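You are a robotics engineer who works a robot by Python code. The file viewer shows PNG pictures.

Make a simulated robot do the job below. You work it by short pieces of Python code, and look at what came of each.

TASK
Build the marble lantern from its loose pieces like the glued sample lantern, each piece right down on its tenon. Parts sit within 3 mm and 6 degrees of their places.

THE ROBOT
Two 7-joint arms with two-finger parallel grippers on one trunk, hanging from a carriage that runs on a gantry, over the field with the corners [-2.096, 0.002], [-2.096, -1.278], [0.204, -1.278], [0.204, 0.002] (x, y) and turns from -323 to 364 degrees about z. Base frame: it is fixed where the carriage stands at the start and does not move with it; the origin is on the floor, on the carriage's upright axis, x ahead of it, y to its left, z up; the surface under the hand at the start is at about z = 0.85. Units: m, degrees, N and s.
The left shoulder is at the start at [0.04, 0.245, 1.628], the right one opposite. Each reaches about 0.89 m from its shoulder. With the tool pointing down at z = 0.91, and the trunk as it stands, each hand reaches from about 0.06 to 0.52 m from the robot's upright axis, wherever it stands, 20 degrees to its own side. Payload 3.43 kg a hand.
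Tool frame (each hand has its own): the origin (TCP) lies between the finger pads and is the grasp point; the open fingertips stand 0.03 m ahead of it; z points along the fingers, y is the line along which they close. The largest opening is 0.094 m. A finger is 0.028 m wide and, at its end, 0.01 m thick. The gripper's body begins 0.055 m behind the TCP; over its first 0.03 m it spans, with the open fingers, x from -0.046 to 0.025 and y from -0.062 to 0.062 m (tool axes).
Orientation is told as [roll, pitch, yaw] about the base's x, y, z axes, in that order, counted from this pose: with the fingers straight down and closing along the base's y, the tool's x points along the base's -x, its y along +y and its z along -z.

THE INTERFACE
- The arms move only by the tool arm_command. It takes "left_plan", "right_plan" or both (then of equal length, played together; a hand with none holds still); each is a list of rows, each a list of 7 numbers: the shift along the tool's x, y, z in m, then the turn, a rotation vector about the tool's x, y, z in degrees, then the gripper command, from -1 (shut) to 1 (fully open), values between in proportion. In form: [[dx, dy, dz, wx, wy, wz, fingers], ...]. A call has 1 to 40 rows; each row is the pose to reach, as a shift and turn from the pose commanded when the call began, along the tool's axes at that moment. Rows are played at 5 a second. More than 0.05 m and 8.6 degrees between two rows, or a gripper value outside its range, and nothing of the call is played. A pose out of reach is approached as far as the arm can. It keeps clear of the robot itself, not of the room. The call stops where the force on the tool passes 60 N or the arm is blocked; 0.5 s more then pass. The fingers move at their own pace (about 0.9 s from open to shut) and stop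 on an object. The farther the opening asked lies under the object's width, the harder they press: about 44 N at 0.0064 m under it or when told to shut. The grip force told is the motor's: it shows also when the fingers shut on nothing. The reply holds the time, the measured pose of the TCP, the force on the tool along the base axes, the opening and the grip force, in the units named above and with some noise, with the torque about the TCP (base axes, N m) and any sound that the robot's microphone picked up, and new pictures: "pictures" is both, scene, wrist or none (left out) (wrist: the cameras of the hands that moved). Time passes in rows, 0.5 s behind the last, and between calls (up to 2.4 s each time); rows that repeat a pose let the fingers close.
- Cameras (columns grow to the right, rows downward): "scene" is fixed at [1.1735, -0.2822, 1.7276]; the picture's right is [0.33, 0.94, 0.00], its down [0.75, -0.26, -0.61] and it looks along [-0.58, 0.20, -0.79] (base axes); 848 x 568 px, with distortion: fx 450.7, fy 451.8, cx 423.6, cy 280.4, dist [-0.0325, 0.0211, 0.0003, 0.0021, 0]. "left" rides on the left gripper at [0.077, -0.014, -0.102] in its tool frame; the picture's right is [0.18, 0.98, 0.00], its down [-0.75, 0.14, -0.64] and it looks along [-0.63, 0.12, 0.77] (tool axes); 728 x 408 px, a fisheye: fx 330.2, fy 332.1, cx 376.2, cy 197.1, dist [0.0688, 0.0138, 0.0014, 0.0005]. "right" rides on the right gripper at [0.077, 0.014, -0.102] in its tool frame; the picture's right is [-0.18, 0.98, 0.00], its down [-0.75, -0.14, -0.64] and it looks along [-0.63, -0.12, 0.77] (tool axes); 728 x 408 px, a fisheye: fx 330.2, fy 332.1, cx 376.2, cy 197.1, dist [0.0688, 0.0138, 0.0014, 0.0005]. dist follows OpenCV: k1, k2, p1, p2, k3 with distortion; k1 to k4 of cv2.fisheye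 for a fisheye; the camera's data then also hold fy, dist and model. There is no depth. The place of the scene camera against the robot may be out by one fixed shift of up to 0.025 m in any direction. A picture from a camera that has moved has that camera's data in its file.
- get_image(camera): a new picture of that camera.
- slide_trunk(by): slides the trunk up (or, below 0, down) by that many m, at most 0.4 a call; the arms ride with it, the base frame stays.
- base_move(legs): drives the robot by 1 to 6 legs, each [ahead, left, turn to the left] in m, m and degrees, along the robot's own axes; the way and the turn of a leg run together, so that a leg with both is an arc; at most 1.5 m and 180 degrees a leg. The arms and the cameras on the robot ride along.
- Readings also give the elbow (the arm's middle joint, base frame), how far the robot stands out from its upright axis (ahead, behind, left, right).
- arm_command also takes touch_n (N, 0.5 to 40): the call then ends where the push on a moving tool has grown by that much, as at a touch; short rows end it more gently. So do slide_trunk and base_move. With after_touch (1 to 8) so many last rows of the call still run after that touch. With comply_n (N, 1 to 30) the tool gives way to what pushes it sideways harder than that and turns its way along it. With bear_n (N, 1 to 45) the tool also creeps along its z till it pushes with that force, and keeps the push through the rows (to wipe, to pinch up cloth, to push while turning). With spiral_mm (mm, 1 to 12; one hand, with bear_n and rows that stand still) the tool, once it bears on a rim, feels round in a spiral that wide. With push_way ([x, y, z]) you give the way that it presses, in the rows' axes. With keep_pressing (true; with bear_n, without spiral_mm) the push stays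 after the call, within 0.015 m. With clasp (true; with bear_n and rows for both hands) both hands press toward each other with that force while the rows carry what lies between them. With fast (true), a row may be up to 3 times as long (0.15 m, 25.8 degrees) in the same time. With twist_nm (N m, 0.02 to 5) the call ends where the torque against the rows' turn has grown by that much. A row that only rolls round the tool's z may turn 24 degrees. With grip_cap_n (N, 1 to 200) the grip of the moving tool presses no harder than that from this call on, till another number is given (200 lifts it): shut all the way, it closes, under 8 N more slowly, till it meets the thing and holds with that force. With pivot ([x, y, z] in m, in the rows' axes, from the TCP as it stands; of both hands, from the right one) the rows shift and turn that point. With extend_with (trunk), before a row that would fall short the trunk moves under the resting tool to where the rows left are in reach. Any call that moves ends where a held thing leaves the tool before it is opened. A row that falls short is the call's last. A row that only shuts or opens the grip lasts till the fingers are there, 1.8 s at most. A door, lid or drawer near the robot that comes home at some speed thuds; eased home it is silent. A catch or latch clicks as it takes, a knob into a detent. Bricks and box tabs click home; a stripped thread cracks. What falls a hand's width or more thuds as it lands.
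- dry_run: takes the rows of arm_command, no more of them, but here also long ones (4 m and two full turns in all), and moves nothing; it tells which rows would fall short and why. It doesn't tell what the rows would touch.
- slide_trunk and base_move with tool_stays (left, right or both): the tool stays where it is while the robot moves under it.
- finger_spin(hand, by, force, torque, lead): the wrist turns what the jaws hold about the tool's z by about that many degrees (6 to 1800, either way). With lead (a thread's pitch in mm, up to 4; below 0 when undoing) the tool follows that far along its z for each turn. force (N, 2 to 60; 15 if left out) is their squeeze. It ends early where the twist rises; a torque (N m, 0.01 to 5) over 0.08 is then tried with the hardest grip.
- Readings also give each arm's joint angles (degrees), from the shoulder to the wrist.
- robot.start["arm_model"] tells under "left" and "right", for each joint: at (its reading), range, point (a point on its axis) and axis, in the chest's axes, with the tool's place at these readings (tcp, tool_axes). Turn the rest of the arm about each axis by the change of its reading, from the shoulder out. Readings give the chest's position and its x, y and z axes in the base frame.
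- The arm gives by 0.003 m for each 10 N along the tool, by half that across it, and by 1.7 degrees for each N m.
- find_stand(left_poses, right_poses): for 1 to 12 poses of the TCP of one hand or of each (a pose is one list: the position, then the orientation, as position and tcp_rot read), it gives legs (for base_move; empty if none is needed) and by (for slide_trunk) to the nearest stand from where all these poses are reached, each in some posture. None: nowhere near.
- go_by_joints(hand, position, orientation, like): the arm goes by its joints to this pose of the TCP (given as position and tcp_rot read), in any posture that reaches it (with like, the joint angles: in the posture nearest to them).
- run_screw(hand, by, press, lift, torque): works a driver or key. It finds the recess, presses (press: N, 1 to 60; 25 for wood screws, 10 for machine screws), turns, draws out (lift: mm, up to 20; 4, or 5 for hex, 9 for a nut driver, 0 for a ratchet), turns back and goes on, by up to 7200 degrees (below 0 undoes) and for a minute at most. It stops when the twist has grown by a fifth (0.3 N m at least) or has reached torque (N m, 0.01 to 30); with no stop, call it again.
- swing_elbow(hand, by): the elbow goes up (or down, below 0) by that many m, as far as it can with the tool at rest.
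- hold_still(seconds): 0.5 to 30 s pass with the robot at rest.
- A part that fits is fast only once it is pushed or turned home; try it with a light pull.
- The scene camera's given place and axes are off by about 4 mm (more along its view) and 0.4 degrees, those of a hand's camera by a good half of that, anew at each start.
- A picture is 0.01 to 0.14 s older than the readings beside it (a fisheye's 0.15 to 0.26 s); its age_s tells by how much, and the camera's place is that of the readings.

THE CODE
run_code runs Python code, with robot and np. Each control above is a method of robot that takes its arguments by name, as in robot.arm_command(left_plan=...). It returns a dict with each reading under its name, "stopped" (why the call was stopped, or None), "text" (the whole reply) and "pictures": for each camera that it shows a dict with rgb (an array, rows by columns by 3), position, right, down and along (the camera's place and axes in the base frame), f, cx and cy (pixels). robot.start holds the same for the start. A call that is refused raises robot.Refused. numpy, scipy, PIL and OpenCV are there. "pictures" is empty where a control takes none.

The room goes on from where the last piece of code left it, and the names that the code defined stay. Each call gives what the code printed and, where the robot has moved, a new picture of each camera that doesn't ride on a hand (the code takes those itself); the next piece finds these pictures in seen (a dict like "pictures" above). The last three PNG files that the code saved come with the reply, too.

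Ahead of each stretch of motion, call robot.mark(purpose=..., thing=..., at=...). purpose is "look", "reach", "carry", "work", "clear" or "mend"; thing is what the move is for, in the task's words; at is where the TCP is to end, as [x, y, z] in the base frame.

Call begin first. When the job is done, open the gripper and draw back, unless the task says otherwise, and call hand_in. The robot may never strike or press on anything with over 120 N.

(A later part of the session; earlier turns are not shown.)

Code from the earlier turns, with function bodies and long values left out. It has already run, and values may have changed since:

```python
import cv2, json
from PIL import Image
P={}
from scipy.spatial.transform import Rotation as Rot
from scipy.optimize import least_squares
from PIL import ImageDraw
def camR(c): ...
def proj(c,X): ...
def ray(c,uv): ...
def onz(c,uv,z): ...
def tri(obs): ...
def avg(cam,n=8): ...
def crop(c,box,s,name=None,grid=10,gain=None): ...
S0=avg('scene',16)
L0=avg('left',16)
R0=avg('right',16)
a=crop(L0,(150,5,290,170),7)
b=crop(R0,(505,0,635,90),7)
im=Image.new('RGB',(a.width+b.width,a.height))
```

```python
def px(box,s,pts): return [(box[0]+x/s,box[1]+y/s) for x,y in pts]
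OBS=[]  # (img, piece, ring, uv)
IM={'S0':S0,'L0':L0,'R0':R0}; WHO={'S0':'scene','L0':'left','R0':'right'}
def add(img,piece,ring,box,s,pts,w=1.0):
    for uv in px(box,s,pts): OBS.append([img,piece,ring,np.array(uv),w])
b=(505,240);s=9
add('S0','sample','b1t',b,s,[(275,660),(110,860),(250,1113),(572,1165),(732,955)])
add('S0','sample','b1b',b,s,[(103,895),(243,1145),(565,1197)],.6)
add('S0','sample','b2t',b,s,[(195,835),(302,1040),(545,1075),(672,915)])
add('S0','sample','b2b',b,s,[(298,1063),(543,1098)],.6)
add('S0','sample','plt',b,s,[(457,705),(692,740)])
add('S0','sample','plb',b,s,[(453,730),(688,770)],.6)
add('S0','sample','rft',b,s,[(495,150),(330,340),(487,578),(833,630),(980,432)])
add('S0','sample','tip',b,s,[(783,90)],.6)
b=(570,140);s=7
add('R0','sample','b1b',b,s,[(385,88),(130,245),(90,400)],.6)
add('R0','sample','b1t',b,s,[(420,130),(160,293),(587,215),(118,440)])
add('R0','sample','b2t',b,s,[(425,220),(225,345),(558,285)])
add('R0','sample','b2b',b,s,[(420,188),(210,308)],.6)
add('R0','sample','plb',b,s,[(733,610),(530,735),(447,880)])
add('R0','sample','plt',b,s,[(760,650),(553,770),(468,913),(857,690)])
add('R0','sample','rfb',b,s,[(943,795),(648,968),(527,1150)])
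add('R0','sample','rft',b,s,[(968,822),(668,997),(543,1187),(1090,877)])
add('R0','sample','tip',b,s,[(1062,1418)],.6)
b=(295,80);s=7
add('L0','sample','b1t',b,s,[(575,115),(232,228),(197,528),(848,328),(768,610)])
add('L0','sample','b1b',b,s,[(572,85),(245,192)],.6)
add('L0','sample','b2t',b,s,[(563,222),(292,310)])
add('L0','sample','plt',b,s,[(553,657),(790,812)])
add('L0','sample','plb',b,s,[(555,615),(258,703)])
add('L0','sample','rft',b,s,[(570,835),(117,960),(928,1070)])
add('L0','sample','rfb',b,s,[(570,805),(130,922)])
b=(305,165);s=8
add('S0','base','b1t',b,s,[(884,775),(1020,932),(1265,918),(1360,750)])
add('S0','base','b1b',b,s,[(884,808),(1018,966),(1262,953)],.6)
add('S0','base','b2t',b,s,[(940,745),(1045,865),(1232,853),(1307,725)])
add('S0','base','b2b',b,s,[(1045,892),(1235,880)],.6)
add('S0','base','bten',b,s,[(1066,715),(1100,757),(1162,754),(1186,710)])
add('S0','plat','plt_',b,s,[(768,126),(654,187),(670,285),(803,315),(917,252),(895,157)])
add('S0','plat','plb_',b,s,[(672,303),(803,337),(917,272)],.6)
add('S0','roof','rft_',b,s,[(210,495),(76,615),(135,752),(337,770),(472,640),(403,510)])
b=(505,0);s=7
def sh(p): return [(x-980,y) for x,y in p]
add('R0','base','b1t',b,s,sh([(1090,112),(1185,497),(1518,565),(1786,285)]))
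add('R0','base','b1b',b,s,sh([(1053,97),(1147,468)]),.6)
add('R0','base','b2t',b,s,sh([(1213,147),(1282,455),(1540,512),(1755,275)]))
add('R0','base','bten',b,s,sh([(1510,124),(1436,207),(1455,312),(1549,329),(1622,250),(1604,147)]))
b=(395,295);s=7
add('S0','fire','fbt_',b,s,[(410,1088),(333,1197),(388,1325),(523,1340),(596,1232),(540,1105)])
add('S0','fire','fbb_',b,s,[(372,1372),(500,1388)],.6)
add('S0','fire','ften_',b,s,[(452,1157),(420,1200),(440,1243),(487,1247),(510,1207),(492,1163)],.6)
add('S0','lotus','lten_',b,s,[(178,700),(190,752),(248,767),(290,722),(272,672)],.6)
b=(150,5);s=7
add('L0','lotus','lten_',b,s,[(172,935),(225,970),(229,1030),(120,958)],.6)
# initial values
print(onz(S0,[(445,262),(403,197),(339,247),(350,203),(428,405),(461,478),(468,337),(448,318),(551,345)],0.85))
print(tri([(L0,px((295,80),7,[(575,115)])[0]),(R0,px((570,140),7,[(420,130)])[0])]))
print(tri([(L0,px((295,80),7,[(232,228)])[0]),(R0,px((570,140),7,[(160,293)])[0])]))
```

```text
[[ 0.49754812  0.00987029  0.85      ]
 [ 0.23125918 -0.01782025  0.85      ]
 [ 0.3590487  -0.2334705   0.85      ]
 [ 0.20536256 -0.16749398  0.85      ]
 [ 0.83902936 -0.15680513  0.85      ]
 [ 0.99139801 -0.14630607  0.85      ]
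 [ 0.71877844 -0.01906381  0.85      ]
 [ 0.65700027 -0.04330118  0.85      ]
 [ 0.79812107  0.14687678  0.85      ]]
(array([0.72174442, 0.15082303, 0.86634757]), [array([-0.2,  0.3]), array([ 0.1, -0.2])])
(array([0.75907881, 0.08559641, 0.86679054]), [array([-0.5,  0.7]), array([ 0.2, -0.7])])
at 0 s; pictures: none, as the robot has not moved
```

```python
def corr(c,e):
    # e: shift (3, camera axes) and rotation (3, camera axes)
    R=camR(c); u,_,vt=np.linalg.svd(R); R=u@vt
    d=dict(c); d['position']=c['position']+R.T@np.array(e[:3])
    R2=Rot.from_rotvec(e[3:]).as_matrix()@R
    d['right'],d['down'],d['along']=R2
    return d
V=dict(zt=.85,Rb1=.075,hb1=.016,Rb2=.056,hb2=.028,Rbt=.018,hbt=.038,Rpl=.05,zplb=.15,tpl=.01,Rrf=.065,zrfb=.21,trf=.007,ztip=.3,
 hpl=.03,hrf=.007,Rfb=.035,hfb=.05,Rft=.013,hft=.06,Rlt=.016,hlt=.04)
for n,(x,y,a) in dict(sample=(.798,.147,0),base=(.4975,.01,0),plat=(.231,-.018,0),roof=(.359,-.233,0),fire=(.99,-.146,0),lotus=(.839,-.157,0)).items():
    V[n+'_x']=x;V[n+'_y']=y;V[n+'_a']=a
for cn in ['scene','left','right']:
    for i in range(6): V[f'{cn}_e{i}']=0.
def ringdef(v,r):
    return {'b1t':(v['Rb1'],v['hb1']),'b1b':(v['Rb1'],0),'b2t':(v['Rb2'],v['hb2']),'b2b':(v['Rb2'],v['hb1']),'bten':(v['Rbt'],v['hbt']),
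    'plb':(v['Rpl'],v['zplb']),'plt':(v['Rpl'],v['zplb']+v['tpl']),'rfb':(v['Rrf'],v['zrfb']),'rft':(v['Rrf'],v['zrfb']+v['trf']),'tip':(0,v['ztip']),
    'plt_':(v['Rpl'],v['hpl']),'plb_':(v['Rpl'],v['hpl']-v['tpl']),'rft_':(v['Rrf'],v['hrf']),'fbt_':(v['Rfb'],v['hfb']),'fbb_':(v['Rfb'],0),'ften_':(v['Rft'],v['hft']),'lten_':(v['Rlt'],v['hlt'])}[r]
def hexpts(x,y,z,R,a,n=6):
    t=np.radians(a)+np.arange(n)*2*np.pi/n; return np.stack([x+R*np.cos(t),y+R*np.sin(t),np.full(n,z)],1)
def E(v,cn): return np.array([v[f'{cn}_e{i}'] for i in range(6)])
def resid(v):
    C={k:corr(IM[k],E(v,WHO[k])) for k in IM}; out=[]
    for img,p,r,uv,w in OBS:
        R,h=ringdef(v,r); q=proj(C[img],hexpts(v[p+'_x'],v[p+'_y'],v['zt']+h,R,v[p+'_a']))-uv
        out.append(q[np.argmin((q**2).sum(1))]*w/0.4)
    out=list(np.ravel(out))
    for cn in ['scene','left','right']:
        e=E(v,cn); out+=list(e[:3]/(0.012 if cn=='scene' else .002))+list(e[3:]/np.radians(.4 if cn=='scene' else .25))
    out.append((v['hrf']-v['trf'])/0.001); out.append((v['zt']-.85)/.005)
    return np.array(out)
def solve(V,keys,fun):
    def f(x):
        v=dict(V); v.update(zip(keys,x)); return fun(v)
    r=least_squares(f,[V[k] for k in keys],x_scale='jac',loss='soft_l1',f_scale=2)
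    V.update(zip(keys,r.x))
    try: sd=np.sqrt(np.diag(np.linalg.pinv(r.jac.T@r.jac)))
    except: sd=r.x*0
    return r,dict(zip(keys,sd))
# initial yaws from the points
for p,r in [('sample','b1t'),('base','b1t'),('plat','plt_'),('roof','rft_'),('fire','fbt_'),('lotus','lten_')]:
    pts=np.array([onz(S0,o[3],.85+ringdef(V,r)[1])[0] for o in OBS if o[0]=='S0' and o[1]==p and o[2]==r])
    def f(q):
        H=hexpts(q[0],q[1],0,q[2],q[3])[:,:2]; return np.array([ (H-P_[:2])[np.argmin(np.linalg.norm(H-P_[:2],axis=1))] for P_ in pts]).ravel()
    best=min([least_squares(f,[*pts.mean(0)[:2],ringdef(V,r)[0],a],x_scale=[.01,.01,.01,10]) for a in range(0,60,10)],key=lambda r:r.cost)
    print(p,best.x,best.cost); V[p+'_x'],V[p+'_y'],_,V[p+'_a']=best.x
r,sd=solve(V,list(V),resid)
for k in V: print(k,round(V[k],4),round(sd[k],4))
rr=resid(V)[:2*len(OBS)].reshape(-1,2)*.4
print(np.sqrt((rr**2).mean()))
for o,q in zip(OBS,rr):
    if np.abs(q).max()>.8: print(o,q)
```

```text
sample [ 0.79522115  0.14540089  0.07453463 60.0896718 ] 2.022436667731092e-06
base [5.04765541e-01 7.24015986e-03 7.43931346e-02 1.47581366e+01] 1.9015747352189262e-07
plat [ 2.45428093e-01 -2.09650667e-02  4.99431481e-02  5.06891145e+01] 2.9843730144605165e-06
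roof [ 0.35349878 -0.23105172  0.06563833  5.64974592] 1.319703631384809e-06
fire [ 9.86908505e-01 -1.47234122e-01  3.32204363e-02  6.33960566e+01] 5.990862256616011e-07
lotus [ 8.38357105e-01 -1.56503251e-01  1.63439530e-02  5.73707277e+01] 1.00187728851228e-06
zt 0.8482 0.0032
Rb1 0.0751 0.0005
hb1 0.0172 0.0007
Rb2 0.0576 0.0004
hb2 0.0305 0.0007
Rbt 0.0192 0.0002
hbt 0.0406 0.0008
Rpl 0.0501 0.0004
zplb 0.157 0.0013
tpl 0.0098 0.0004
Rrf 0.0655 0.0005
zrfb 0.2206 0.0016
trf 0.0077 0.0004
ztip 0.3183 0.0023
hpl 0.0371 0.0094
hrf 0.0079 0.0011
Rfb 0.0336 0.0004
hfb 0.051 0.0038
Rft 0.0116 0.0005
hft 0.0601 0.004
Rlt 0.0159 0.0005
hlt 0.0396 0.0013
sample_x 0.7973 0.0027
sample_y 0.1522 0.0022
sample_a 60.3972 0.2038
base_x 0.5037 0.0016
base_y 0.011 0.0017
base_a 15.1391 0.2323
plat_x 0.2476 0.0104
plat_y -0.0199 0.0035
plat_a 50.5488 0.6334
roof_x 0.3519 0.0024
roof_y -0.2304 0.0021
roof_a 5.9255 0.4782
fire_x 0.9921 0.0039
fire_y -0.144 0.0023
fire_a 63.4321 0.5162
lotus_x 0.8415 0.003
lotus_y -0.1536 0.0021
lotus_a 57.6735 1.7618
scene_e0 0.0023 0.0033
scene_e1 0.0014 0.0034
scene_e2 -0.0114 0.0057
scene_e3 -0.0018 0.0023
scene_e4 -0.0006 0.0026
scene_e5 0.004 0.0028
left_e0 -0.0013 0.0019
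left_e1 0.0004 0.0017
left_e2 -0.0008 0.0016
left_e3 0.0019 0.0024
left_e4 -0.0035 0.0024
left_e5 0.0002 0.0027
right_e0 0.0013 0.0019
right_e1 -0.0009 0.0016
right_e2 0.0003 0.0016
right_e3 -0.0001 0.0019
right_e4 0.0013 0.0025
right_e5 -0.0021 0.0027
0.8047823872663993
['R0', 'sample', 'b1b', array([582.85714286, 197.14285714]), 0.6] [-1.52269683  5.93611019]
['R0', 'sample', 'b1t', array([586.85714286, 202.85714286]), 1.0] [-2.58088092 10.40522387]
['R0', 'sample', 'b2t', array([630.71428571, 171.42857143]), 1.0] [ 1.02572544 -0.20133347]
['R0', 'sample', 'b2t', array([602.14285714, 189.28571429]), 1.0] [ 1.16548275 -0.50758773]
['R0', 'sample', 'b2b', array([630.        , 166.85714286]), 0.6] [-1.45172477 -0.14195731]
['R0', 'base', 'b2t', array([615.71428571,  39.28571429]), 1.0] [-0.01888128  1.18890141]
at 0 s; pictures: none, as the robot has not moved
```

```python
OBS=[o for o in OBS if not (o[0]=='R0' and o[1]=='sample' and o[3][0]<588 and o[3][1]>195)]
r,sd=solve(V,list(V),resid)
print({k:round(V[k],4) for k in V})
g=robot.get_image(camera='right'); print({k:v for k,v in g.items() if k!='pictures'})
SC=corr(S0,E(V,'scene'))
print('table corners',onz(SC,[(275,159),(474,121),(748,489),(367,567)],V['zt']))
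print('2nd table', onz(SC,[(273,153),(472,114),(240,3),(349,103),(345,70)],V['zt']+.02))
crop(S0,(200,0,620,220),3.5,'s.png',grid=20)
def poses(yaw):
    return [[x,y,z,0,0,yaw] for x,y,z in [(.8415,-.154,.885),(.992,-.144,.905),(.504,.011,.92),(.504,.011,1.2),(.72,-.017,.885)]]
for yaw in [0,30,60,90]:
    try:
        print(yaw,robot.find_stand(right_poses=poses(yaw))['text'])
    except Exception as e: print(e)
for yaw in [0,-30,-60]:
    try:
        print('L',yaw,robot.find_stand(left_poses=poses(yaw))['text'])
    except Exception as e: print(e)
```

```text
{'zt': np.float64(0.8485), 'Rb1': np.float64(0.0754), 'hb1': np.float64(0.0169), 'Rb2': np.float64(0.0577), 'hb2': np.float64(0.0301), 'Rbt': np.float64(0.0192), 'hbt': np.float64(0.0403), 'Rpl': np.float64(0.0501), 'zplb': np.float64(0.1565), 'tpl': np.float64(0.0098), 'Rrf': np.float64(0.0656), 'zrfb': np.float64(0.2201), 'trf': np.float64(0.0077), 'ztip': np.float64(0.3179), 'hpl': np.float64(0.0369), 'hrf': np.float64(0.008), 'Rfb': np.float64(0.0336), 'hfb': np.float64(0.0509), 'Rft': np.float64(0.0116), 'hft': np.float64(0.06), 'Rlt': np.float64(0.0159), 'hlt': np.float64(0.0393), 'sample_x': np.float64(0.7972), 'sample_y': np.float64(0.1523), 'sample_a': np.float64(60.3168), 'base_x': np.float64(0.5034), 'base_y': np.float64(0.0116), 'base_a': np.float64(15.1246), 'plat_x': np.float64(0.2472), 'plat_y': np.float64(-0.0191), 'plat_a': np.float64(50.4783), 'roof_x': np.float64(0.3516), 'roof_y': np.float64(-0.2297), 'roof_a': np.float64(5.8553), 'fire_x': np.float64(0.9918), 'fire_y': np.float64(-0.1444), 'fire_a': np.float64(63.3556), 'lotus_x': np.float64(0.8411), 'lotus_y': np.float64(-0.1536), 'lotus_a': np.float64(57.5915), 'scene_e0': np.float64(0.0012), 'scene_e1': np.float64(0.0015), 'scene_e2': np.float64(-0.0114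), 'scene_e3': np.float64(-0.0022), 'scene_e4': np.float64(-0.0018), 'scene_e5': np.float64(0.0031), 'left_e0': np.float64(-0.0009), 'left_e1': np.float64(0.0002), 'left_e2': np.float64(-0.0012), 'left_e3': np.float64(0.0023), 'left_e4': np.float64(-0.003), 'left_e5': np.float64(-0.0004), 'right_e0': np.float64(0.0011), 'right_e1': np.float64(-0.0006), 'right_e2': np.float64(0.0007), 'right_e3': np.float64(-0.0022), 'right_e4': np.float64(-0.0), 'right_e5': np.float64(-0.0026)}
{'stopped': None, 'text': 'taken', 'taken': ''}
table corners [[-0.07611095 -0.34380342  0.84852941]
 [-0.0638788   0.33288199  0.84852941]
 [ 1.18814768  0.35095117  0.84852941]
 [ 1.07696058 -0.34574911  0.84852941]]
2nd table [[-0.08031067 -0.34447061  0.86852941]
 [-0.07668561  0.32891922  0.86852941]
 [-1.30174689 -0.34594266  0.86852941]
 [-0.28114008 -0.05373646  0.86852941]
 [-0.51366523 -0.01550281  0.86852941]]
0 legs: [[0.2041, -0.15, 0.0], [0.0, 0.0, 60.0]]
by: -0.4
30 legs: [[0.2041, -0.375, 0.0], [0.0, 0.0, 90.0]]
by: -0.3
60 legs: [[0.2041, 0.0, 0.0], [0.0, 0.0, 30.0]]
by: -0.4
90 legs: [[0.2041, 0.0, 0.0], [0.0, 0.0, 30.0]]
by: -0.4
L 0 legs: [[0.2041, -0.375, 0.0], [0.0, 0.0, -60.0]]
by: -0.5
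L -30 legs: [[0.2041, -0.375, 0.0], [0.0, 0.0, -60.0]]
by: -0.5
L -60 legs: [[0.2041, -0.375, 0.0], [0.0, 0.0, -60.0]]
by: -0.5
at 0 s; pictures: scene, s.png
```

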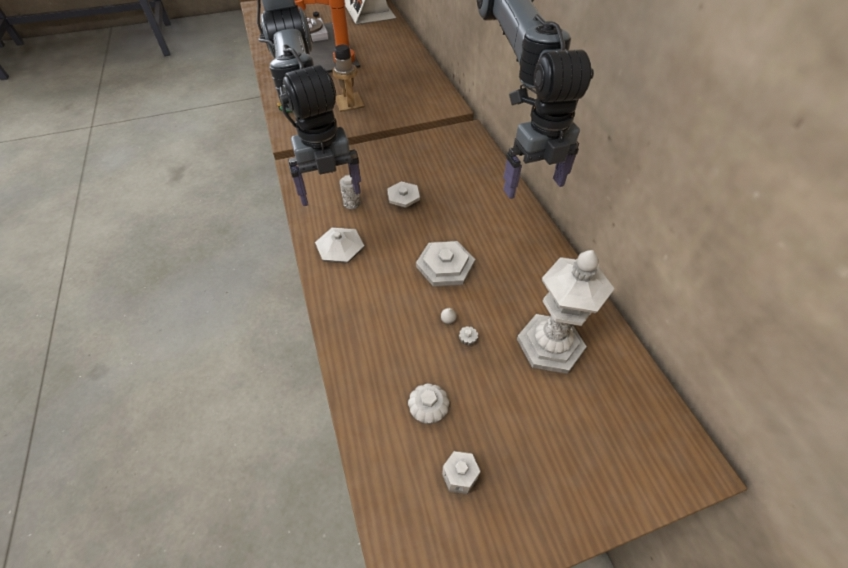

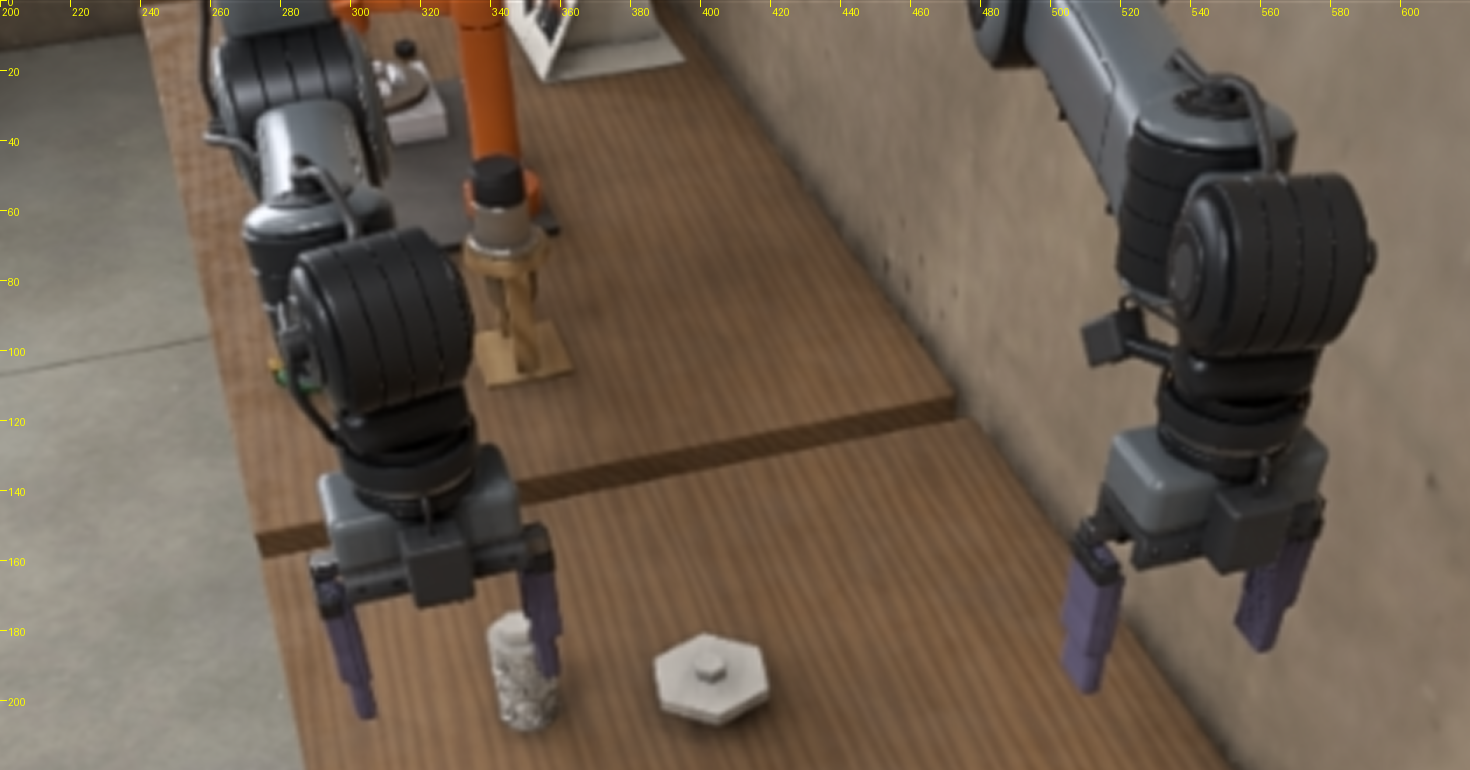

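```python
AM=robot.start['arm_model']
R0T=np.diag([-1.,1.,-1.])
def rpy2R(rpy): return Rot.from_euler('xyz',rpy,degrees=True).as_matrix()@R0T
def R2rpy(R): return Rot.from_matrix(R@R0T.T).as_euler('xyz',degrees=True)
def fk(side,q):
    m=AM[side]; R=np.eye(3); t=np.zeros(3); pts=[]; axs=[]
    for p,a,q0,qi in zip(m['point'],m['axis'],m['at'],q):
        p=np.array(p);a=np.array(a)/np.linalg.norm(a)
        pts.append(R@p+t); axs.append(R@a)
        Ri=Rot.from_rotvec(a*np.radians(qi-q0)).as_matrix()
        t=R@(p-Ri@p)+t; R=R@Ri
    return R@np.array(m['tcp'])+t, R@np.array(m['tool_axes']).T, np.array(pts), np.array(axs)
def ik(side,p,R,q0,it=80):
    rg=np.array(AM[side]['range']); q=np.array(q0,float); mid=rg.mean(1); half=(rg[:,1]-rg[:,0])/2
    for i in range(it):
        x,Rr,pts,axs=fk(side,q)
        e=np.r_[p-x,0.3*Rot.from_matrix(R@Rr.T).as_rotvec()]
        J=np.vstack([np.cross(axs,x-pts).T,0.3*axs.T])
        Ji=J.T@np.linalg.inv(J@J.T+1e-4*np.eye(6))
        g=-((q-mid)/half)**7*0.15*(i<it-10)
        dq=Ji@e+(np.eye(7)-Ji@J)@g
        dq*=min(1,0.25/max(1e-9,np.abs(dq).max()))
        q=np.clip(q+np.degrees(dq),rg[:,0],rg[:,1])
    return q,np.linalg.norm(e),np.min(np.minimum(q-rg[:,0],rg[:,1]-q))
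def Rz(a): return Rot.from_euler('z',a,degrees=True).as_matrix()
def test(stand,d,tasks,side='right',verbose=True):
    c=np.array([stand[0],stand[1],1.628-d]); Rb=Rz(stand[2]); q=AM[side]['at']
    for n,p,rpy in tasks:
        q,e,m=ik(side,Rb.T@(np.array(p)-c),Rb.T@rpy2R(rpy),q)
        el=Rb@fk(side,q)[2][3]+c
        print(f'{n:10s} err {e:.4f} margin {m:5.1f}',np.round(q),np.round(el,2))
T1=[('lotus',(.841,-.154,.91),(0,0,57.6)),('pl',(.503,.012,.94),(0,0,75)),('post',(.21,-.167,.92),(0,0,100)),('pl',(.503,.012,1.02),(0,0,75)),('plat',(.247,-.019,.90),(0,0,110)),('pl',(.503,.012,1.07),(0,0,135)),('pl',(.503,.012,1.07),(0,0,75)),('fire',(.992,-.144,.90),(0,0,63)),('fire',(.992,-.144,.98),(0,0,63)),('pl',(.503,.012,1.12),(0,0,75))]
T2=[('roof',(.352,-.23,.92),(0,0,66)),('pl',(.503,.012,1.18),(0,0,75)),('collar',(.72,-.017,.885),(0,0,60)),('pl',(.503,.012,1.19),(0,0,75)),('jewel',(.657,-.04,.885),(0,0,60)),('pl',(.503,.012,1.22),(0,0,75))]
for st,d1,d2 in [((.204,-.40,90),.24,.08),((.204,-.36,90),.21,.05),((.204,-.36,80),.24,.06)]:
    print(st); test(st,d1,T1); test(st,d2,T2)
```

```text
(0.204, -0.4, 90)
lotus      err 0.0000 margin  13.3 [   5.    7.   64.   93.   -5. -102.  -26.] [ 0.52 -0.32  1.06]
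pl         err 0.0000 margin   7.0 [  -2.    2.    6.  109.    5. -108.    4.] [ 0.46 -0.34  1.05]
post       err 0.0000 margin  10.7 [  -9.   11.  -50.  118.   -0. -104.   41.] [ 0.49 -0.39  1.05]
pl         err 0.0379 margin   0.0 [   3.    3.    5.  118.    6. -115.    5.] [ 0.47 -0.31  1.05]
plat       err 0.0000 margin  13.7 [   1.    0.  -32.  100.    3. -101.    9.] [ 0.43 -0.33  1.05]
pl         err 0.0947 margin   0.0 [   8.    3.    6.  122.    3. -115.  -54.] [ 0.47 -0.28  1.06]
pl         err 0.0947 margin   0.0 [   8.    3.    6.  122.    4. -115.    6.] [ 0.47 -0.28  1.06]
fire       err 0.0000 margin  26.6 [ 16.  33.  63.  53.   6. -88. -47.] [ 0.66 -0.27  1.13]
fire       err 0.0000 margin  13.9 [  15.   33.   62.   65.    7. -101.  -47.] [ 0.66 -0.28  1.13]
pl         err 0.1590 margin   0.0 [  14.    4.    6.  126.    3. -115.    6.] [ 0.48 -0.25  1.07]
roof       err 0.0000 margin  36.1 [-30.  20. -31. 107.   2. -72.  59.] [ 0.55 -0.5   1.25]
pl         err 0.0377 margin   0.0 [   3.    2.    6.  118.    4. -115.    5.] [ 0.47 -0.31  1.21]
collar     err 0.0000 margin  30.5 [ 11.   8.  38.  58.   2. -71. -10.] [ 0.51 -0.27  1.22]
pl         err 0.0487 margin   0.0 [   4.    3.    6.  119.    5. -115.    5.] [ 0.47 -0.31  1.21]
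jewel      err 0.0000 margin  24.2 [  2.   1.  33.  71.   0. -73.  -3.] [ 0.47 -0.32  1.21]
pl         err 0.0828 margin   0.0 [   7.    3.    6.  121.    4. -115.    6.] [ 0.47 -0.29  1.22]
(0.204, -0.36, 90)
lotus      err 0.0000 margin  17.4 [  3.   5.  69.  92.  -7. -98. -30.] [ 0.51 -0.29  1.08]
pl         err 0.0000 margin  11.9 [  -9.    0.    7.  112.    5. -103.    3.] [ 0.45 -0.34  1.08]
post       err 0.0000 margin  16.3 [-11.  15. -55. 117.  -2. -99.  48.] [ 0.51 -0.36  1.09]
pl         err 0.0093 margin   0.0 [  -6.    4.    4.  122.   10. -115.    2.] [ 0.48 -0.32  1.08]
plat       err 0.0000 margin  18.1 [ -4.   3. -35. 102.   2. -97.  12.] [ 0.45 -0.32  1.08]
pl         err 0.0656 margin   0.0 [  -2.    3.    7.  127.    5. -115.  -56.] [ 0.47 -0.3   1.08]
pl         err 0.0657 margin   0.0 [  -2.    3.    6.  127.    6. -115.    4.] [ 0.47 -0.3   1.08]
fire       err 0.0000 margin  30.2 [ 13.  31.  68.  51.  10. -85. -55.] [ 0.65 -0.25  1.15]
fire       err 0.0000 margin  16.7 [ 11.  31.  66.  65.  13. -98. -55.] [ 0.65 -0.25  1.15]
pl         err 0.1319 margin   0.0 [   5.    4.    7.  131.    4. -115.    5.] [ 0.48 -0.26  1.08]
roof       err 0.0000 margin  35.4 [-31.  23. -37. 103.   5. -65.  62.] [ 0.56 -0.46  1.29]
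pl         err 0.0087 margin   0.0 [  -6.    2.    6.  122.    6. -115.    4.] [ 0.46 -0.32  1.24]
collar     err 0.0000 margin  29.0 [  8.   6.  42.  57.   2. -66. -14.] [ 0.51 -0.25  1.25]
pl         err 0.0198 margin   0.0 [  -5.    3.    5.  123.    8. -115.    3.] [ 0.47 -0.32  1.24]
jewel      err 0.0000 margin  22.5 [ -1.  -1.  36.  69.  -1. -68.  -6.] [ 0.47 -0.3   1.24]
pl         err 0.0537 margin   0.0 [  -3.    3.    6.  126.    6. -115.    4.] [ 0.47 -0.3   1.24]
(0.204, -0.36, 80)
lotus      err 0.0000 margin  13.2 [   6.    6.   54.   93.   -8. -102.  -24.] [ 0.52 -0.32  1.06]
pl         err 0.0000 margin   7.1 [  -1.    1.   -4.  109.    4. -108.    5.] [ 0.46 -0.34  1.05]
post       err 0.0000 margin  10.6 [  -7.   11.  -60.  117.   -2. -104.   42.] [ 0.49 -0.39  1.05]
pl         err 0.0375 margin   0.0 [   4.    3.   -5.  117.    6. -115.    5.] [ 0.48 -0.31  1.05]
plat       err 0.0000 margin  13.7 [   2.   -1.  -42.  100.    3. -101.    9.] [ 0.43 -0.33  1.05]
pl         err 0.0939 margin   0.0 [   9.    2.   -4.  122.    4. -115.  -54.] [ 0.48 -0.28  1.06]
pl         err 0.0939 margin   0.0 [   9.    2.   -5.  122.    4. -115.    6.] [ 0.48 -0.28  1.06]
fire       err 0.0000 margin  26.4 [ 21.  29.  52.  53.   6. -89. -46.] [ 0.66 -0.28  1.13]
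fire       err 0.0000 margin  13.6 [  20.   30.   51.   66.    7. -101.  -46.] [ 0.66 -0.28  1.13]
pl         err 0.1576 margin   0.0 [  15.    2.   -4.  125.    3. -115.    6.] [ 0.48 -0.25  1.07]
roof       err 0.0000 margin  40.5 [-25.  22. -41. 102.   4. -69.  56.] [ 0.54 -0.5   1.27]
pl         err 0.0163 margin   0.0 [   2.    2.   -5.  115.    5. -115.    5.] [ 0.47 -0.32  1.23]
collar     err 0.0000 margin  29.8 [ 14.   7.  27.  51.   1. -66.  -8.] [ 0.53 -0.27  1.25]
pl         err 0.0269 margin   0.0 [   3.    3.   -5.  116.    6. -115.    5.] [ 0.48 -0.32  1.23]
jewel      err 0.0000 margin  24.8 [  4.   2.  22.  65.  -1. -69.  -1.] [ 0.48 -0.32  1.23]
pl         err 0.0592 margin   0.0 [   6.    2.   -5.  119.    5. -115.    6.] [ 0.47 -0.3   1.23]
at 0 s; pictures: none, as the robot has not moved
```

```python
from scipy.spatial.transform import Slerp
CMD={s:(np.array(robot.start[s+'_position']),rpy2R(np.round(robot.start[s+'_tcp_rot']))) for s in ['left','right']}
GRIP={'left':1.,'right':1.}
LAST=robot.start
def gval(w): return float(np.clip(w/0.094*2-1,-1,1))
def path(side,wps,step=0.04,ang=7.0,blend=0.04,n=None):
    # wps: list of (pos, R or yaw, grip); returns absolute samples with rounded corners and eased ends
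    Ps=[CMD[side][0]]; Rs=[CMD[side][1]]; Gs=[GRIP[side]]
    for p,R,g in wps:
        Ps.append(np.array(p,float)); Rs.append(Rs[-1] if R is None else (rpy2R([0,0,R]) if np.isscalar(R) else R)); Gs.append(Gs[-1] if g is None else g)
    Ps=np.array(Ps); K=len(Ps)-1; sl=Slerp(np.arange(K+1),Rot.from_matrix(np.array(Rs)))
    u=np.linspace(0,K,K*400+1); X=np.stack([np.interp(u,np.arange(K+1),Ps[:,i]) for i in range(3)],1)
    L=np.linalg.norm(np.diff(Ps,axis=0),axis=1)
    for k in range(1,K):
        if min(L[k-1],L[k])<1e-6: continue
        b=min(blend,.5*L[k-1],.5*L[k]); u0=k-b/L[k-1]; u1=k+b/L[k]
        A=Ps[k]+(Ps[k-1]-Ps[k])*b/L[k-1]; B=Ps[k]+(Ps[k+1]-Ps[k])*b/L[k]
        m=(u>=u0)&(u<=u1); t=np.where(u[m]<k,.5*(u[m]-u0)/(k-u0),.5+.5*(u[m]-k)/(u1-k))[:,None]
        X[m]=(1-t)**2*A+2*t*(1-t)*Ps[k]+t**2*B
    RR=sl(u); da=np.degrees((RR[:-1].inv()*RR[1:]).magnitude())
    s=np.r_[0,np.cumsum(np.maximum(np.maximum(np.linalg.norm(np.diff(X,axis=0),axis=1)/step,da/ang),1e-9))]
    N=n or max(2,int(np.ceil(s[-1]+1.7)))
    w=np.ones(N); 
    if N>=4: w[0]=.45; w[1]=.85; w[-1]=.3; w[-2]=.7
    else: w[-1]=.6
    ss=np.cumsum(w)/w.sum()*s[-1]; uu=np.clip(np.interp(ss,s,u),0,K)
    return [(np.array([np.interp(v,u,X[:,i]) for i in range(3)]),sl(v).as_matrix(),float(np.interp(v,np.arange(K+1),Gs))) for v in uu]
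def rows(side,samp):
    p0,Rc=CMD[side]
    return [[*map(float,Rc.T@(p-p0)),*map(float,np.degrees(Rot.from_matrix(Rc.T@R).as_rotvec())),g] for p,R,g in samp]
def show(r,side='right'):
    print('stopped:',r['stopped'],'| t',r['clock'],'| pos',r[side+'_position'],'rot',r[side+'_tcp_rot'],'F',r[side+'_ft_force'],'M',r[side+'_moment'],'open',r[side+'_opening'],'grip',r[side+'_grip_force'],'q',r[side+'_joint angles'],'chest',r['chest position'])
    extra=[l for l in r['text'].split('\n') if not l.startswith(('left_','right_','clock','trunk travel','robot x','stands out','chest'))]
    if extra: print(extra)
LOG=[]
def play(right=None,left=None,**kw):
    global LAST
    a={}
    if right: a['right_plan']=rows('right',right)
    if left: a['left_plan']=rows('left',left)
    r=robot.arm_command(**a,**kw); LAST=r; LOG.append(r['text'])
    for s,sm in (('right',right),('left',left)):
        if sm:
            GRIP[s]=sm[-1][2]
            CMD[s]=(sm[-1][0].copy(),sm[-1][1]) if not r['stopped'] else (np.array(r[s+'_position']),sm[-1][1])
            show(r,s)
    return r
CAMOFF={'right':(np.array([.077,.014,-.102]),camR(R0)@rpy2R([0,0,0])),'left':(np.array([.077,-.014,-.102]),camR(L0)@rpy2R([0,0,0]))}
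def virt(side,p,R):
    c=dict(R0 if side=='right' else L0); o,Rc=CAMOFF[side]
    c['position']=np.array(p)+R@o; c['right'],c['down'],c['along']=Rc@R.T; return c
def preview(side,p,R,name=None):
    c=virt(side,p,R); im=Image.fromarray(np.uint8(c['rgb'])); d=ImageDraw.Draw(im)
    for (x,y,h,r_) in [(.503,.012,.32,.06),(.797,.152,.32,.07),(.657,-.04,.04,.018),(.72,-.017,.03,.02),(.841,-.154,.04,.04),(.992,-.144,.06,.033),(.21,-.167,.09,.02),(.247,-.019,.04,.05),(.352,-.23,.04,.065)]:
        for z in np.linspace(0,h,5):
            q=proj(c,hexpts(x,y,.8485+z,r_,0,12)); d.polygon([tuple(v) for v in q],outline=(255,0,0))
    return im
test((.204,-.35,90),.17,T1[:-1]); test((.204,-.35,90),.03,T1[-1:]+T2)
ims=[preview('left',(.074,.11,1.03),rpy2R([0,0,35])),preview('left',(.074,.11,1.17),rpy2R([0,0,35])),preview('right',(.64,-.10,1.2),rpy2R([0,0,75])),preview('right',(.64,-.10,1.03),rpy2R([0,0,75]))]
im=Image.new('RGB',(1456,816))
for i,m in enumerate(ims): im.paste(m,(728*(i%2),408*(i//2)))
im.save('s.png')
pl=path('left',[((.46,.13,1.2),-55,None)],n=10); pr=path('right',[((.25,-.436,1.2),-15,None)],n=10)
print(robot.dry_run(left_plan=rows('left',pl),right_plan=rows('right',pr))['text'])
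```

```text
lotus      err 0.0000 margin  23.7 [  2.   5.  71.  86. -12. -91. -27.] [ 0.51 -0.29  1.12]
pl         err 0.0000 margin  18.4 [-11.  -2.   9. 108.   1. -97.   5.] [ 0.45 -0.35  1.12]
post       err 0.0000 margin  22.9 [-10.  17. -58. 111.   2. -92.  48.] [ 0.52 -0.35  1.13]
pl         err 0.0000 margin   5.2 [ -10.    4.    4.  119.   13. -110.    0.] [ 0.47 -0.34  1.12]
plat       err 0.0000 margin  24.5 [ -5.   4. -36.  97.   3. -91.  12.] [ 0.45 -0.32  1.12]
pl         err 0.0196 margin   0.0 [  -7.    3.    6.  125.    7. -115.  -57.] [ 0.47 -0.32  1.12]
pl         err 0.0201 margin   0.0 [  -7.    4.    5.  124.   10. -115.    2.] [ 0.48 -0.32  1.12]
fire       err 0.0000 margin  38.1 [ 14.  33.  70.  42.  11. -77. -56.] [ 0.66 -0.23  1.2 ]
fire       err 0.0000 margin  22.8 [ 11.  30.  67.  60.  16. -92. -59.] [ 0.65 -0.24  1.19]
pl         err 0.0000 margin  12.0 [ -11.    0.    7.  114.    6. -103.    3.] [ 0.45 -0.34  1.26]
roof       err 0.0000 margin  30.7 [-35.  14. -30.  98.  14. -60.  44.] [ 0.52 -0.48  1.31]
pl         err 0.0000 margin   2.0 [  -9.    2.    6.  121.    8. -113.    2.] [ 0.47 -0.33  1.26]
collar     err 0.0000 margin  29.5 [  9.   6.  43.  52.   2. -62. -16.] [ 0.51 -0.24  1.27]
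pl         err 0.0000 margin   0.2 [  -8.    4.    4.  122.   11. -115.    1.] [ 0.48 -0.33  1.26]
jewel      err 0.0000 margin  22.5 [ -0.  -1.  38.  65.   0. -64.  -8.] [ 0.47 -0.29  1.26]
pl         err 0.0309 margin   0.0 [  -6.    3.    6.  126.    8. -115.    3.] [ 0.47 -0.32  1.26]
right hand would fall short: row 2, 3, 4, 5, 6, 7, 8, 9, 10 (row 2: the arm would meet the robot's body; short by 0.01 m and 1.0 degrees; another posture of the arm reaches the last pose; with extend_with the robot looks for a place from which the rows are in reach)
at 0 s; pictures: scene, s.png
```

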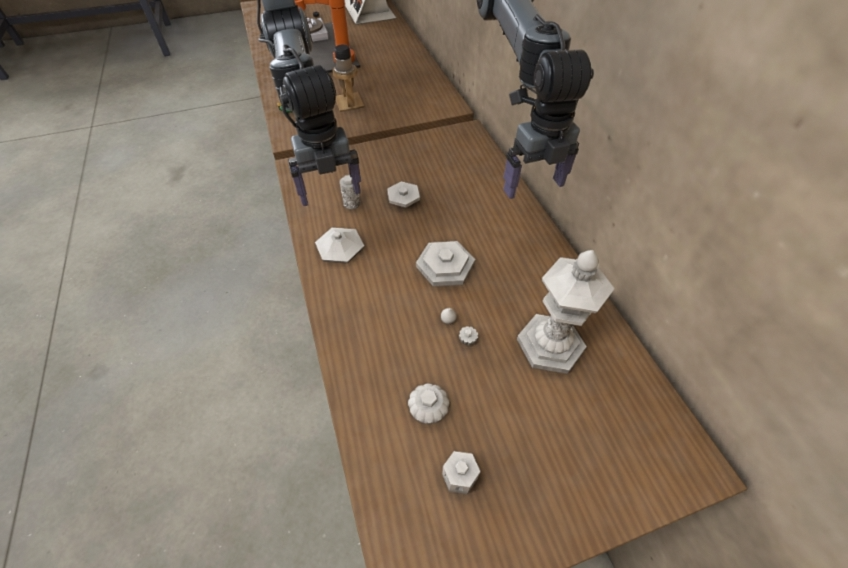

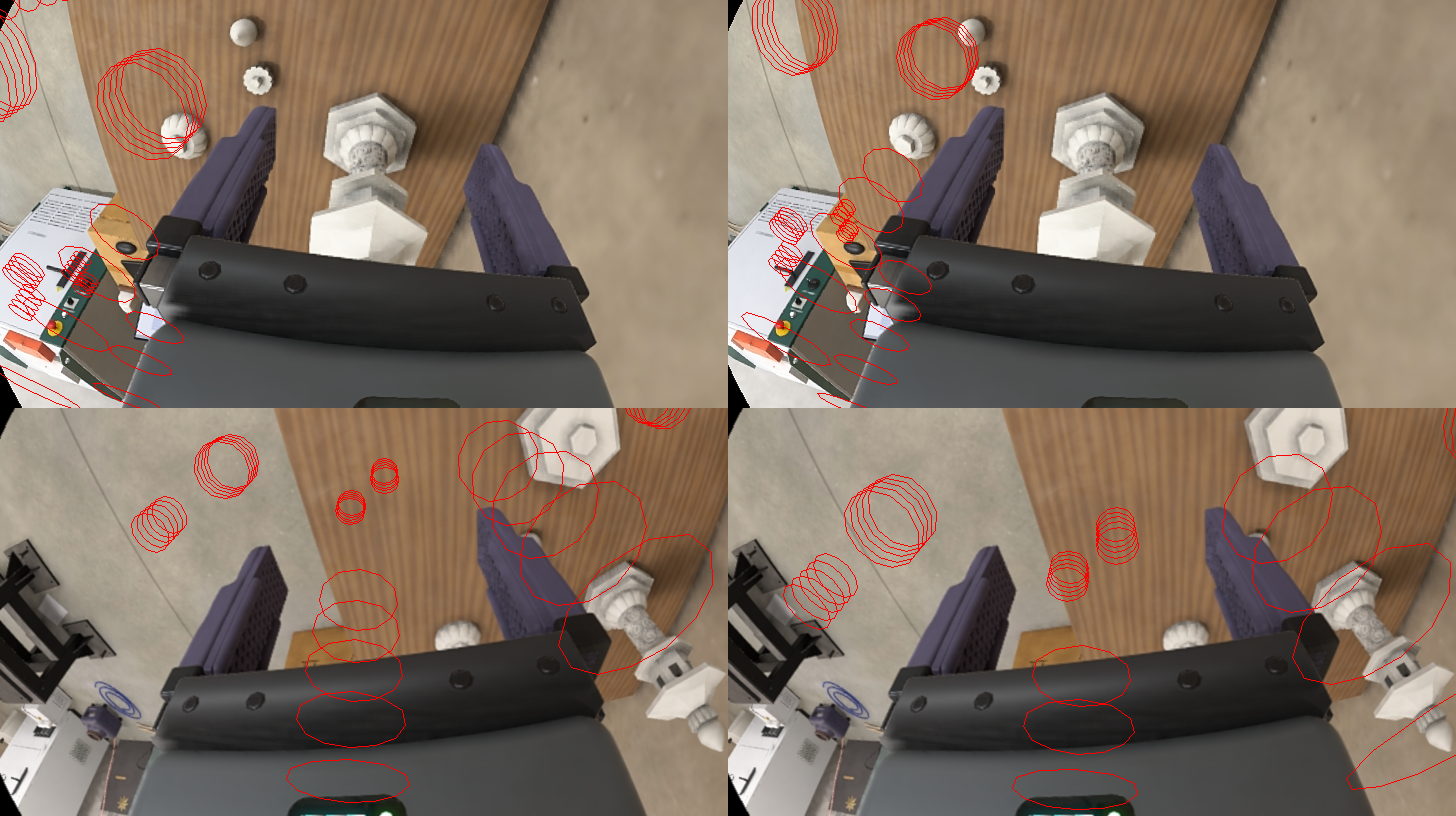

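```python
def emu(stand,d,tasks,side='right'):
    Rb=Rz(stand[2]); c=np.array([stand[0],stand[1],-d])
    sm=[(Rb.T@(np.array(p)-c),Rb.T@rpy2R(rpy),1.) for n,p,rpy in tasks]
    return robot.dry_run(**{side+'_plan':rows(side,sm)})['text']
for ah,lf in [(.36,-.30),(.42,-.30),(.50,-.30),(.56,-.3)]:
  for yaw in [-75,-15,45]:
    res=[]
    for z in [1.12,1.16,1.20,1.24,1.28,1.32]:
        t=emu((0,0,0),0,[('a',(ah,lf,1.08),(0,0,yaw)),('a',(ah,lf,z),(0,0,yaw))])
        res.append('ok' if 'short' not in t else ('body' if 'body' in t else 'lim'))
    print(ah,lf,yaw,res)
print(t)
```

```text
0.36 -0.3 -75 ['ok', 'ok', 'ok', 'lim', 'lim', 'lim']
0.36 -0.3 -15 ['ok', 'ok', 'body', 'body', 'body', 'body']
0.36 -0.3 45 ['ok', 'body', 'body', 'body', 'body', 'body']
0.42 -0.3 -75 ['ok', 'ok', 'ok', 'lim', 'lim', 'lim']
0.42 -0.3 -15 ['ok', 'ok', 'body', 'body', 'body', 'body']
0.42 -0.3 45 ['ok', 'ok', 'ok', 'lim', 'lim', 'lim']
0.5 -0.3 -75 ['ok', 'ok', 'ok', 'ok', 'lim', 'lim']
0.5 -0.3 -15 ['ok', 'ok', 'ok', 'body', 'body', 'body']
0.5 -0.3 45 ['ok', 'ok', 'ok', 'ok', 'lim', 'lim']
0.56 -0.3 -75 ['ok', 'ok', 'ok', 'ok', 'lim', 'lim']
0.56 -0.3 -15 ['ok', 'ok', 'ok', 'ok', 'body', 'body']
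0.56 -0.3 45 ['ok', 'ok', 'ok', 'body', 'body', 'body']
right hand would fall short: row 2 (row 2: the arm would meet the robot's body; short by 0.12 m and 0.0 degrees; another posture of the arm reaches the last pose; with extend_with the robot looks for a place from which the rows are in reach)
at 0 s; pictures: scene
```

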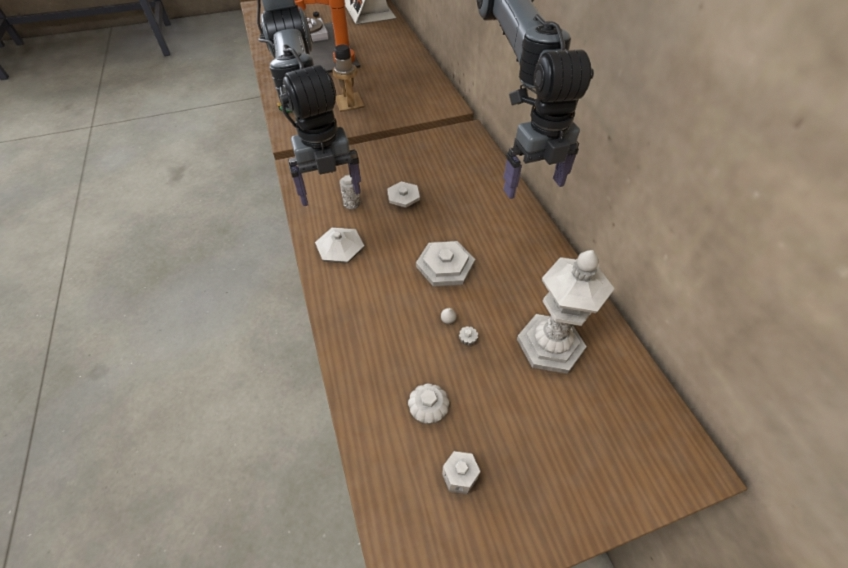

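```python
ST=(.204,-.35,90)
def T(*a): return [('',p,(0,0,y)) for p,y in a]
B=(.503,.012)
seq1=T(((.52,-.05,1.10),10),((.841,-.154,.97),-2),((.841,-.154,.909),-2),((.841,-.154,.97),-2),((*B,.97),15),((*B,.939),15),((*B,1.03),15))
print(emu(ST,0,seq1))
for y in [-15,15,45]:
    print(y,emu(ST,0,T(((*B,1.03),15),((.21,-.167,1.0),y),((.21,-.167,.92),y),((.21,-.167,1.0),y),((*B,1.02),15),((*B,.985),15),((*B,1.06),15))))
for y in [-10,50]:
    print(y,emu(ST,0,T(((*B,1.06),15),((.247,-.019,1.0),y),((.247,-.019,.89),y),((.247,-.019,1.06),y),((*B,1.07),15),((*B,1.03),15))))
for d in [.12,.14,.16,.18]:
    print(d,emu(ST,d,T(((*B,1.0),15),((.992,-.144,.96),3),((.992,-.144,.90),3))))
print(emu(ST,0,T(((*B,1.12),15),((.992,-.144,1.08),3),((*B,1.12),15))))
print(emu(ST,0,T(((*B,1.12),15),((.352,-.23,1.0),6),((.352,-.23,.917),6),((.352,-.23,1.1),6),((*B,1.17),15),((*B,1.137),15))))
for y in [-15,15,45]:
    print(y,emu(ST,0,T(((*B,1.17),15),((.72,-.017,1.1),y),((.72,-.017,.88),y),((.72,-.017,1.1),y),((*B,1.17),15),((.657,-.04,1.1),y),((.657,-.04,.88),y),((.657,-.04,1.1),y),((*B,1.21),15))))
ims=[preview('left',(.04,.11,1.12),rpy2R([0,0,48])),preview('left',(.10,.10,1.12),rpy2R([0,-40,-15])),preview('right',(.52,-.05,1.1),rpy2R([0,0,10])),preview('right',(.72,-.11,1.0),rpy2R([0,0,2]))]
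im=Image.new('RGB',(1456,816))
for i,m in enumerate(ims): im.paste(m,(728*(i%2),408*(i//2)))
im.save('s.png')
for lp in [((.46,.165,1.12),-42,None),((.45,.104,1.12),rpy2R([0,-40,-105]),None)]:
    pl=path('left',[lp],n=18); pr=path('right',[((.30,-.316,1.10),-80,None)],n=18)
    print(robot.dry_run(left_plan=rows('left',pl),right_plan=rows('right',pr))['text'])
```

```text
every row is in reach
-15 every row is in reach
15 every row is in reach
45 every row is in reach
-10 every row is in reach
50 every row is in reach
0.12 every row is in reach
0.14 every row is in reach
0.16 every row is in reach
0.18 every row is in reach
every row is in reach
every row is in reach
-15 every row is in reach
15 every row is in reach
45 every row is in reach
every row is in reach
every row is in reach
at 0 s; pictures: scene, s.png
```

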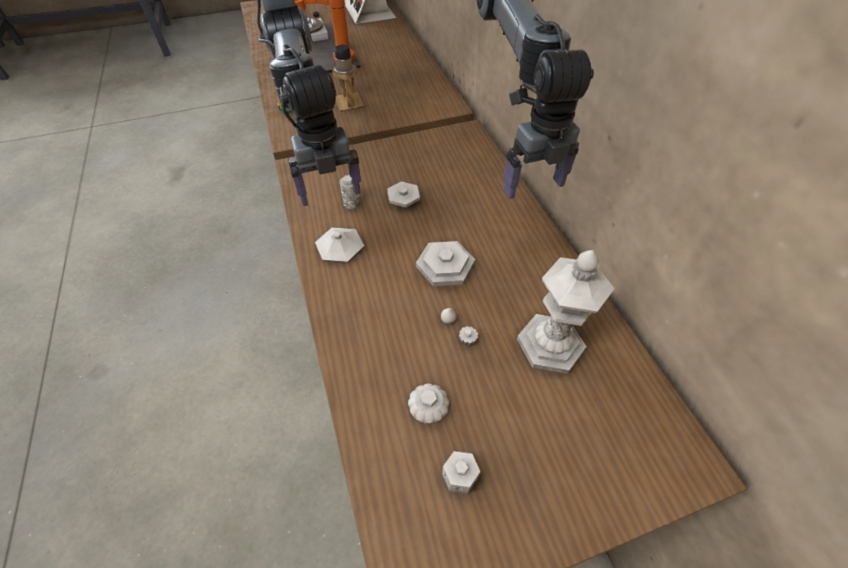

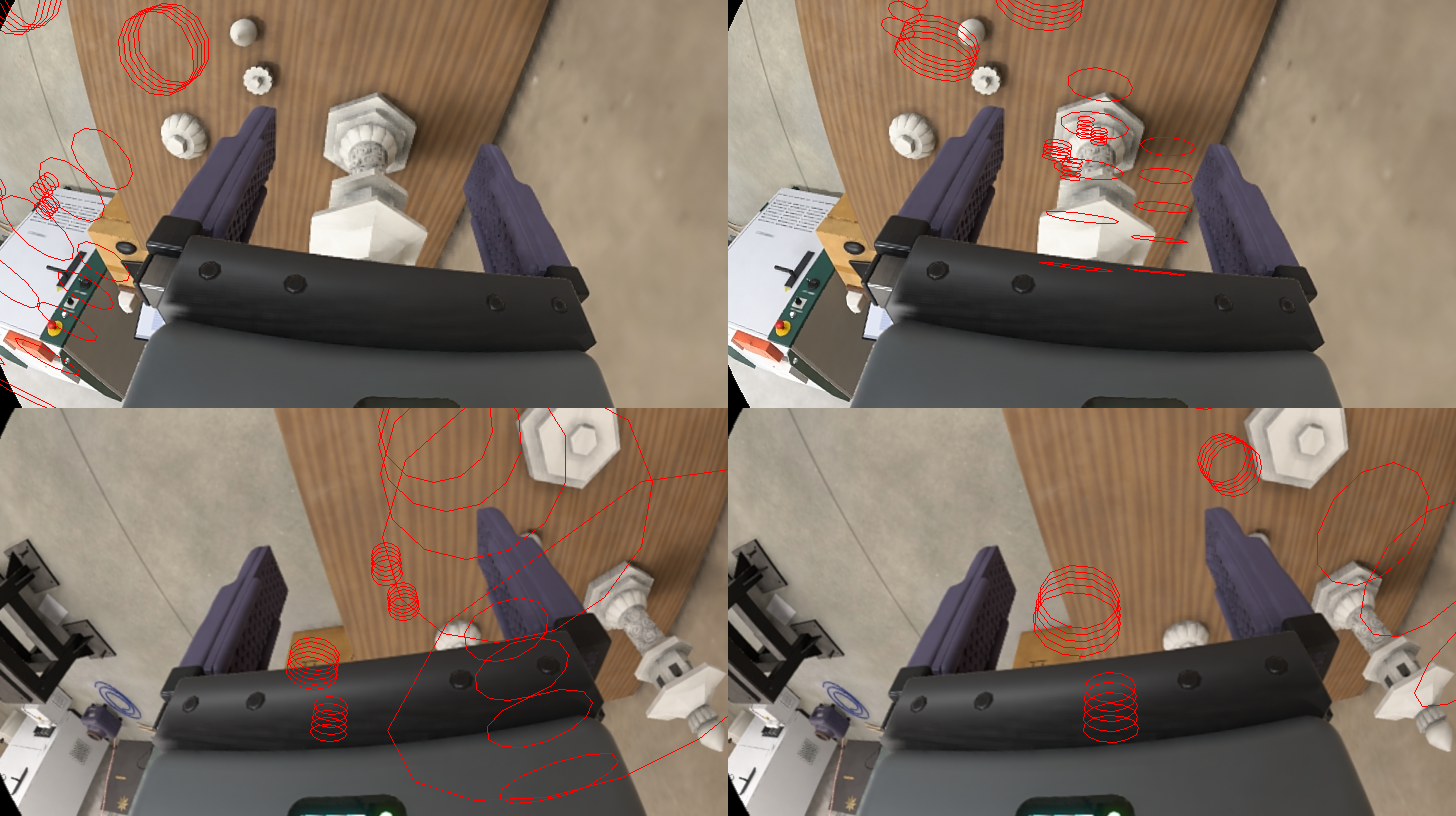

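```python
robot.mark(purpose='reach',thing='lotus piece of the lantern',at=[.841,-.154,.909])
def sync(r):
    for s in ['left','right']: CMD[s]=(np.array(r[s+'_position']),rpy2R(r[s+'_tcp_rot']))
r=robot.base_move(legs=[[0.2005,-0.348,0]]); print(r['text']); sync(r)
assert not r['stopped']
c=np.array([.204,-.35,0])
pl=path('left',[(c+(.47,.115,1.11),rpy2R([0,-45,-97]),None)],n=18); pr=path('right',[(c+(.30,-.316,1.10),-80,None)],n=18)
t=robot.dry_run(left_plan=rows('left',pl),right_plan=rows('right',pr))['text']; print(t)
assert 'every row' in t
r=play(right=pr,left=pl); print(r['text'])
```

```text
clock: 2.6
left_position: [0.8191, -0.2211, 1.1997]
left_tcp_rot: [0.0, 0.0, 0.1]
left_ft_force: [0.4, -0.1, -0.6]
left_moment: [-0.03, -0.02, 0.01]
left_opening: 0.094
left_grip_force: 0.1
left_joint angles: [36.8, -6.7, -9.3, 59.5, 1.8, -96.8, 9.7]
left_elbow: [0.4617, -0.1541, 1.3802]
right_position: [0.6719, -0.5866, 1.1613]
right_tcp_rot: [0.0, 0.0, 0.3]
right_ft_force: [-0.2, -1.0, -0.1]
right_moment: [-0.01, -0.01, 0.01]
right_opening: 0.094
right_grip_force: 0.1
right_joint angles: [7.9, -2.9, 3.4, 95.8, -13.9, -103.9, 10.5]
right_elbow: [0.3131, -0.5848, 1.2991]
trunk travel left (down, up): [-0.781, 0.0]
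robot x, y, heading: [0.1983, -0.3538, -0.0]
stands out: [0.667, 0.094, 0.31, 0.306]
chest position: [0.1964, -0.3545, 1.6275]
chest axes: [[1.0, 0.0032, -0.0001], [-0.0032, 1.0, 0.0001], [0.0001, -0.0001, 1.0]]
every row is in reach
stopped: None | t 9.2 | pos [0.5032, -0.6657, 1.1002] rot [0.0, -0.2, -80.1] F [0.1, 0.1, -1.4] M [-0.02, 0.01, 0.02] open 0.094 grip 0.1 q [-20.3, -1.6, 7.6, 113.6, 16.6, -93.3, 56.0] chest [0.1977, -0.3545, 1.6286]
["left joints allow a turn about the tool's z of: [230.0, -180.0]", "right joints allow a turn about the tool's z of: [150.0, -150.0]"]
stopped: None | t 9.2 | pos [0.6746, -0.2348, 1.1104] rot [0.1, -45.3, -96.8] F [0.6, -0.2, -0.1] M [-0.01, 0.0, 0.0] open 0.094 grip 0.0 q [37.6, 28.6, -51.6, 61.7, -68.0, 4.5, 2.1] chest [0.1977, -0.3545, 1.6286]
["left joints allow a turn about the tool's z of: [230.0, -180.0]", "right joints allow a turn about the tool's z of: [150.0, -150.0]"]
clock: 9.2
left_position: [0.6746, -0.2348, 1.1104]
left_tcp_rot: [0.1, -45.3, -96.8]
left_ft_force: [0.6, -0.2, -0.1]
left_moment: [-0.01, 0.0, 0.0]
left_opening: 0.094
left_grip_force: 0.0
left_joint angles: [37.6, 28.6, -51.6, 61.7, -68.0, 4.5, 2.1]
left_elbow: [0.4404, 0.0335, 1.3986]
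right_position: [0.5032, -0.6657, 1.1002]
right_tcp_rot: [0.0, -0.2, -80.1]
right_ft_force: [0.1, 0.1, -1.4]
right_moment: [-0.02, 0.01, 0.02]
right_opening: 0.094
right_grip_force: 0.1
right_joint angles: [-20.3, -1.6, 7.6, 113.6, 16.6, -93.3, 56.0]
right_elbow: [0.1512, -0.5952, 1.2996]
left joints allow a turn about the tool's z of: [230.0, -180.0]
right joints allow a turn about the tool's z of: [150.0, -150.0]
trunk travel left (down, up): [-0.781, 0.0]
robot x, y, heading: [0.1985, -0.3541, -0.0]
stands out: [0.546, 0.11, 0.469, 0.363]
chest position: [0.1977, -0.3545, 1.6286]
chest axes: [[1.0, 0.0032, 0.0], [-0.0032, 1.0, 0.0], [0.0, 0.0, 1.0]]
at 9 s; pictures: scene
```

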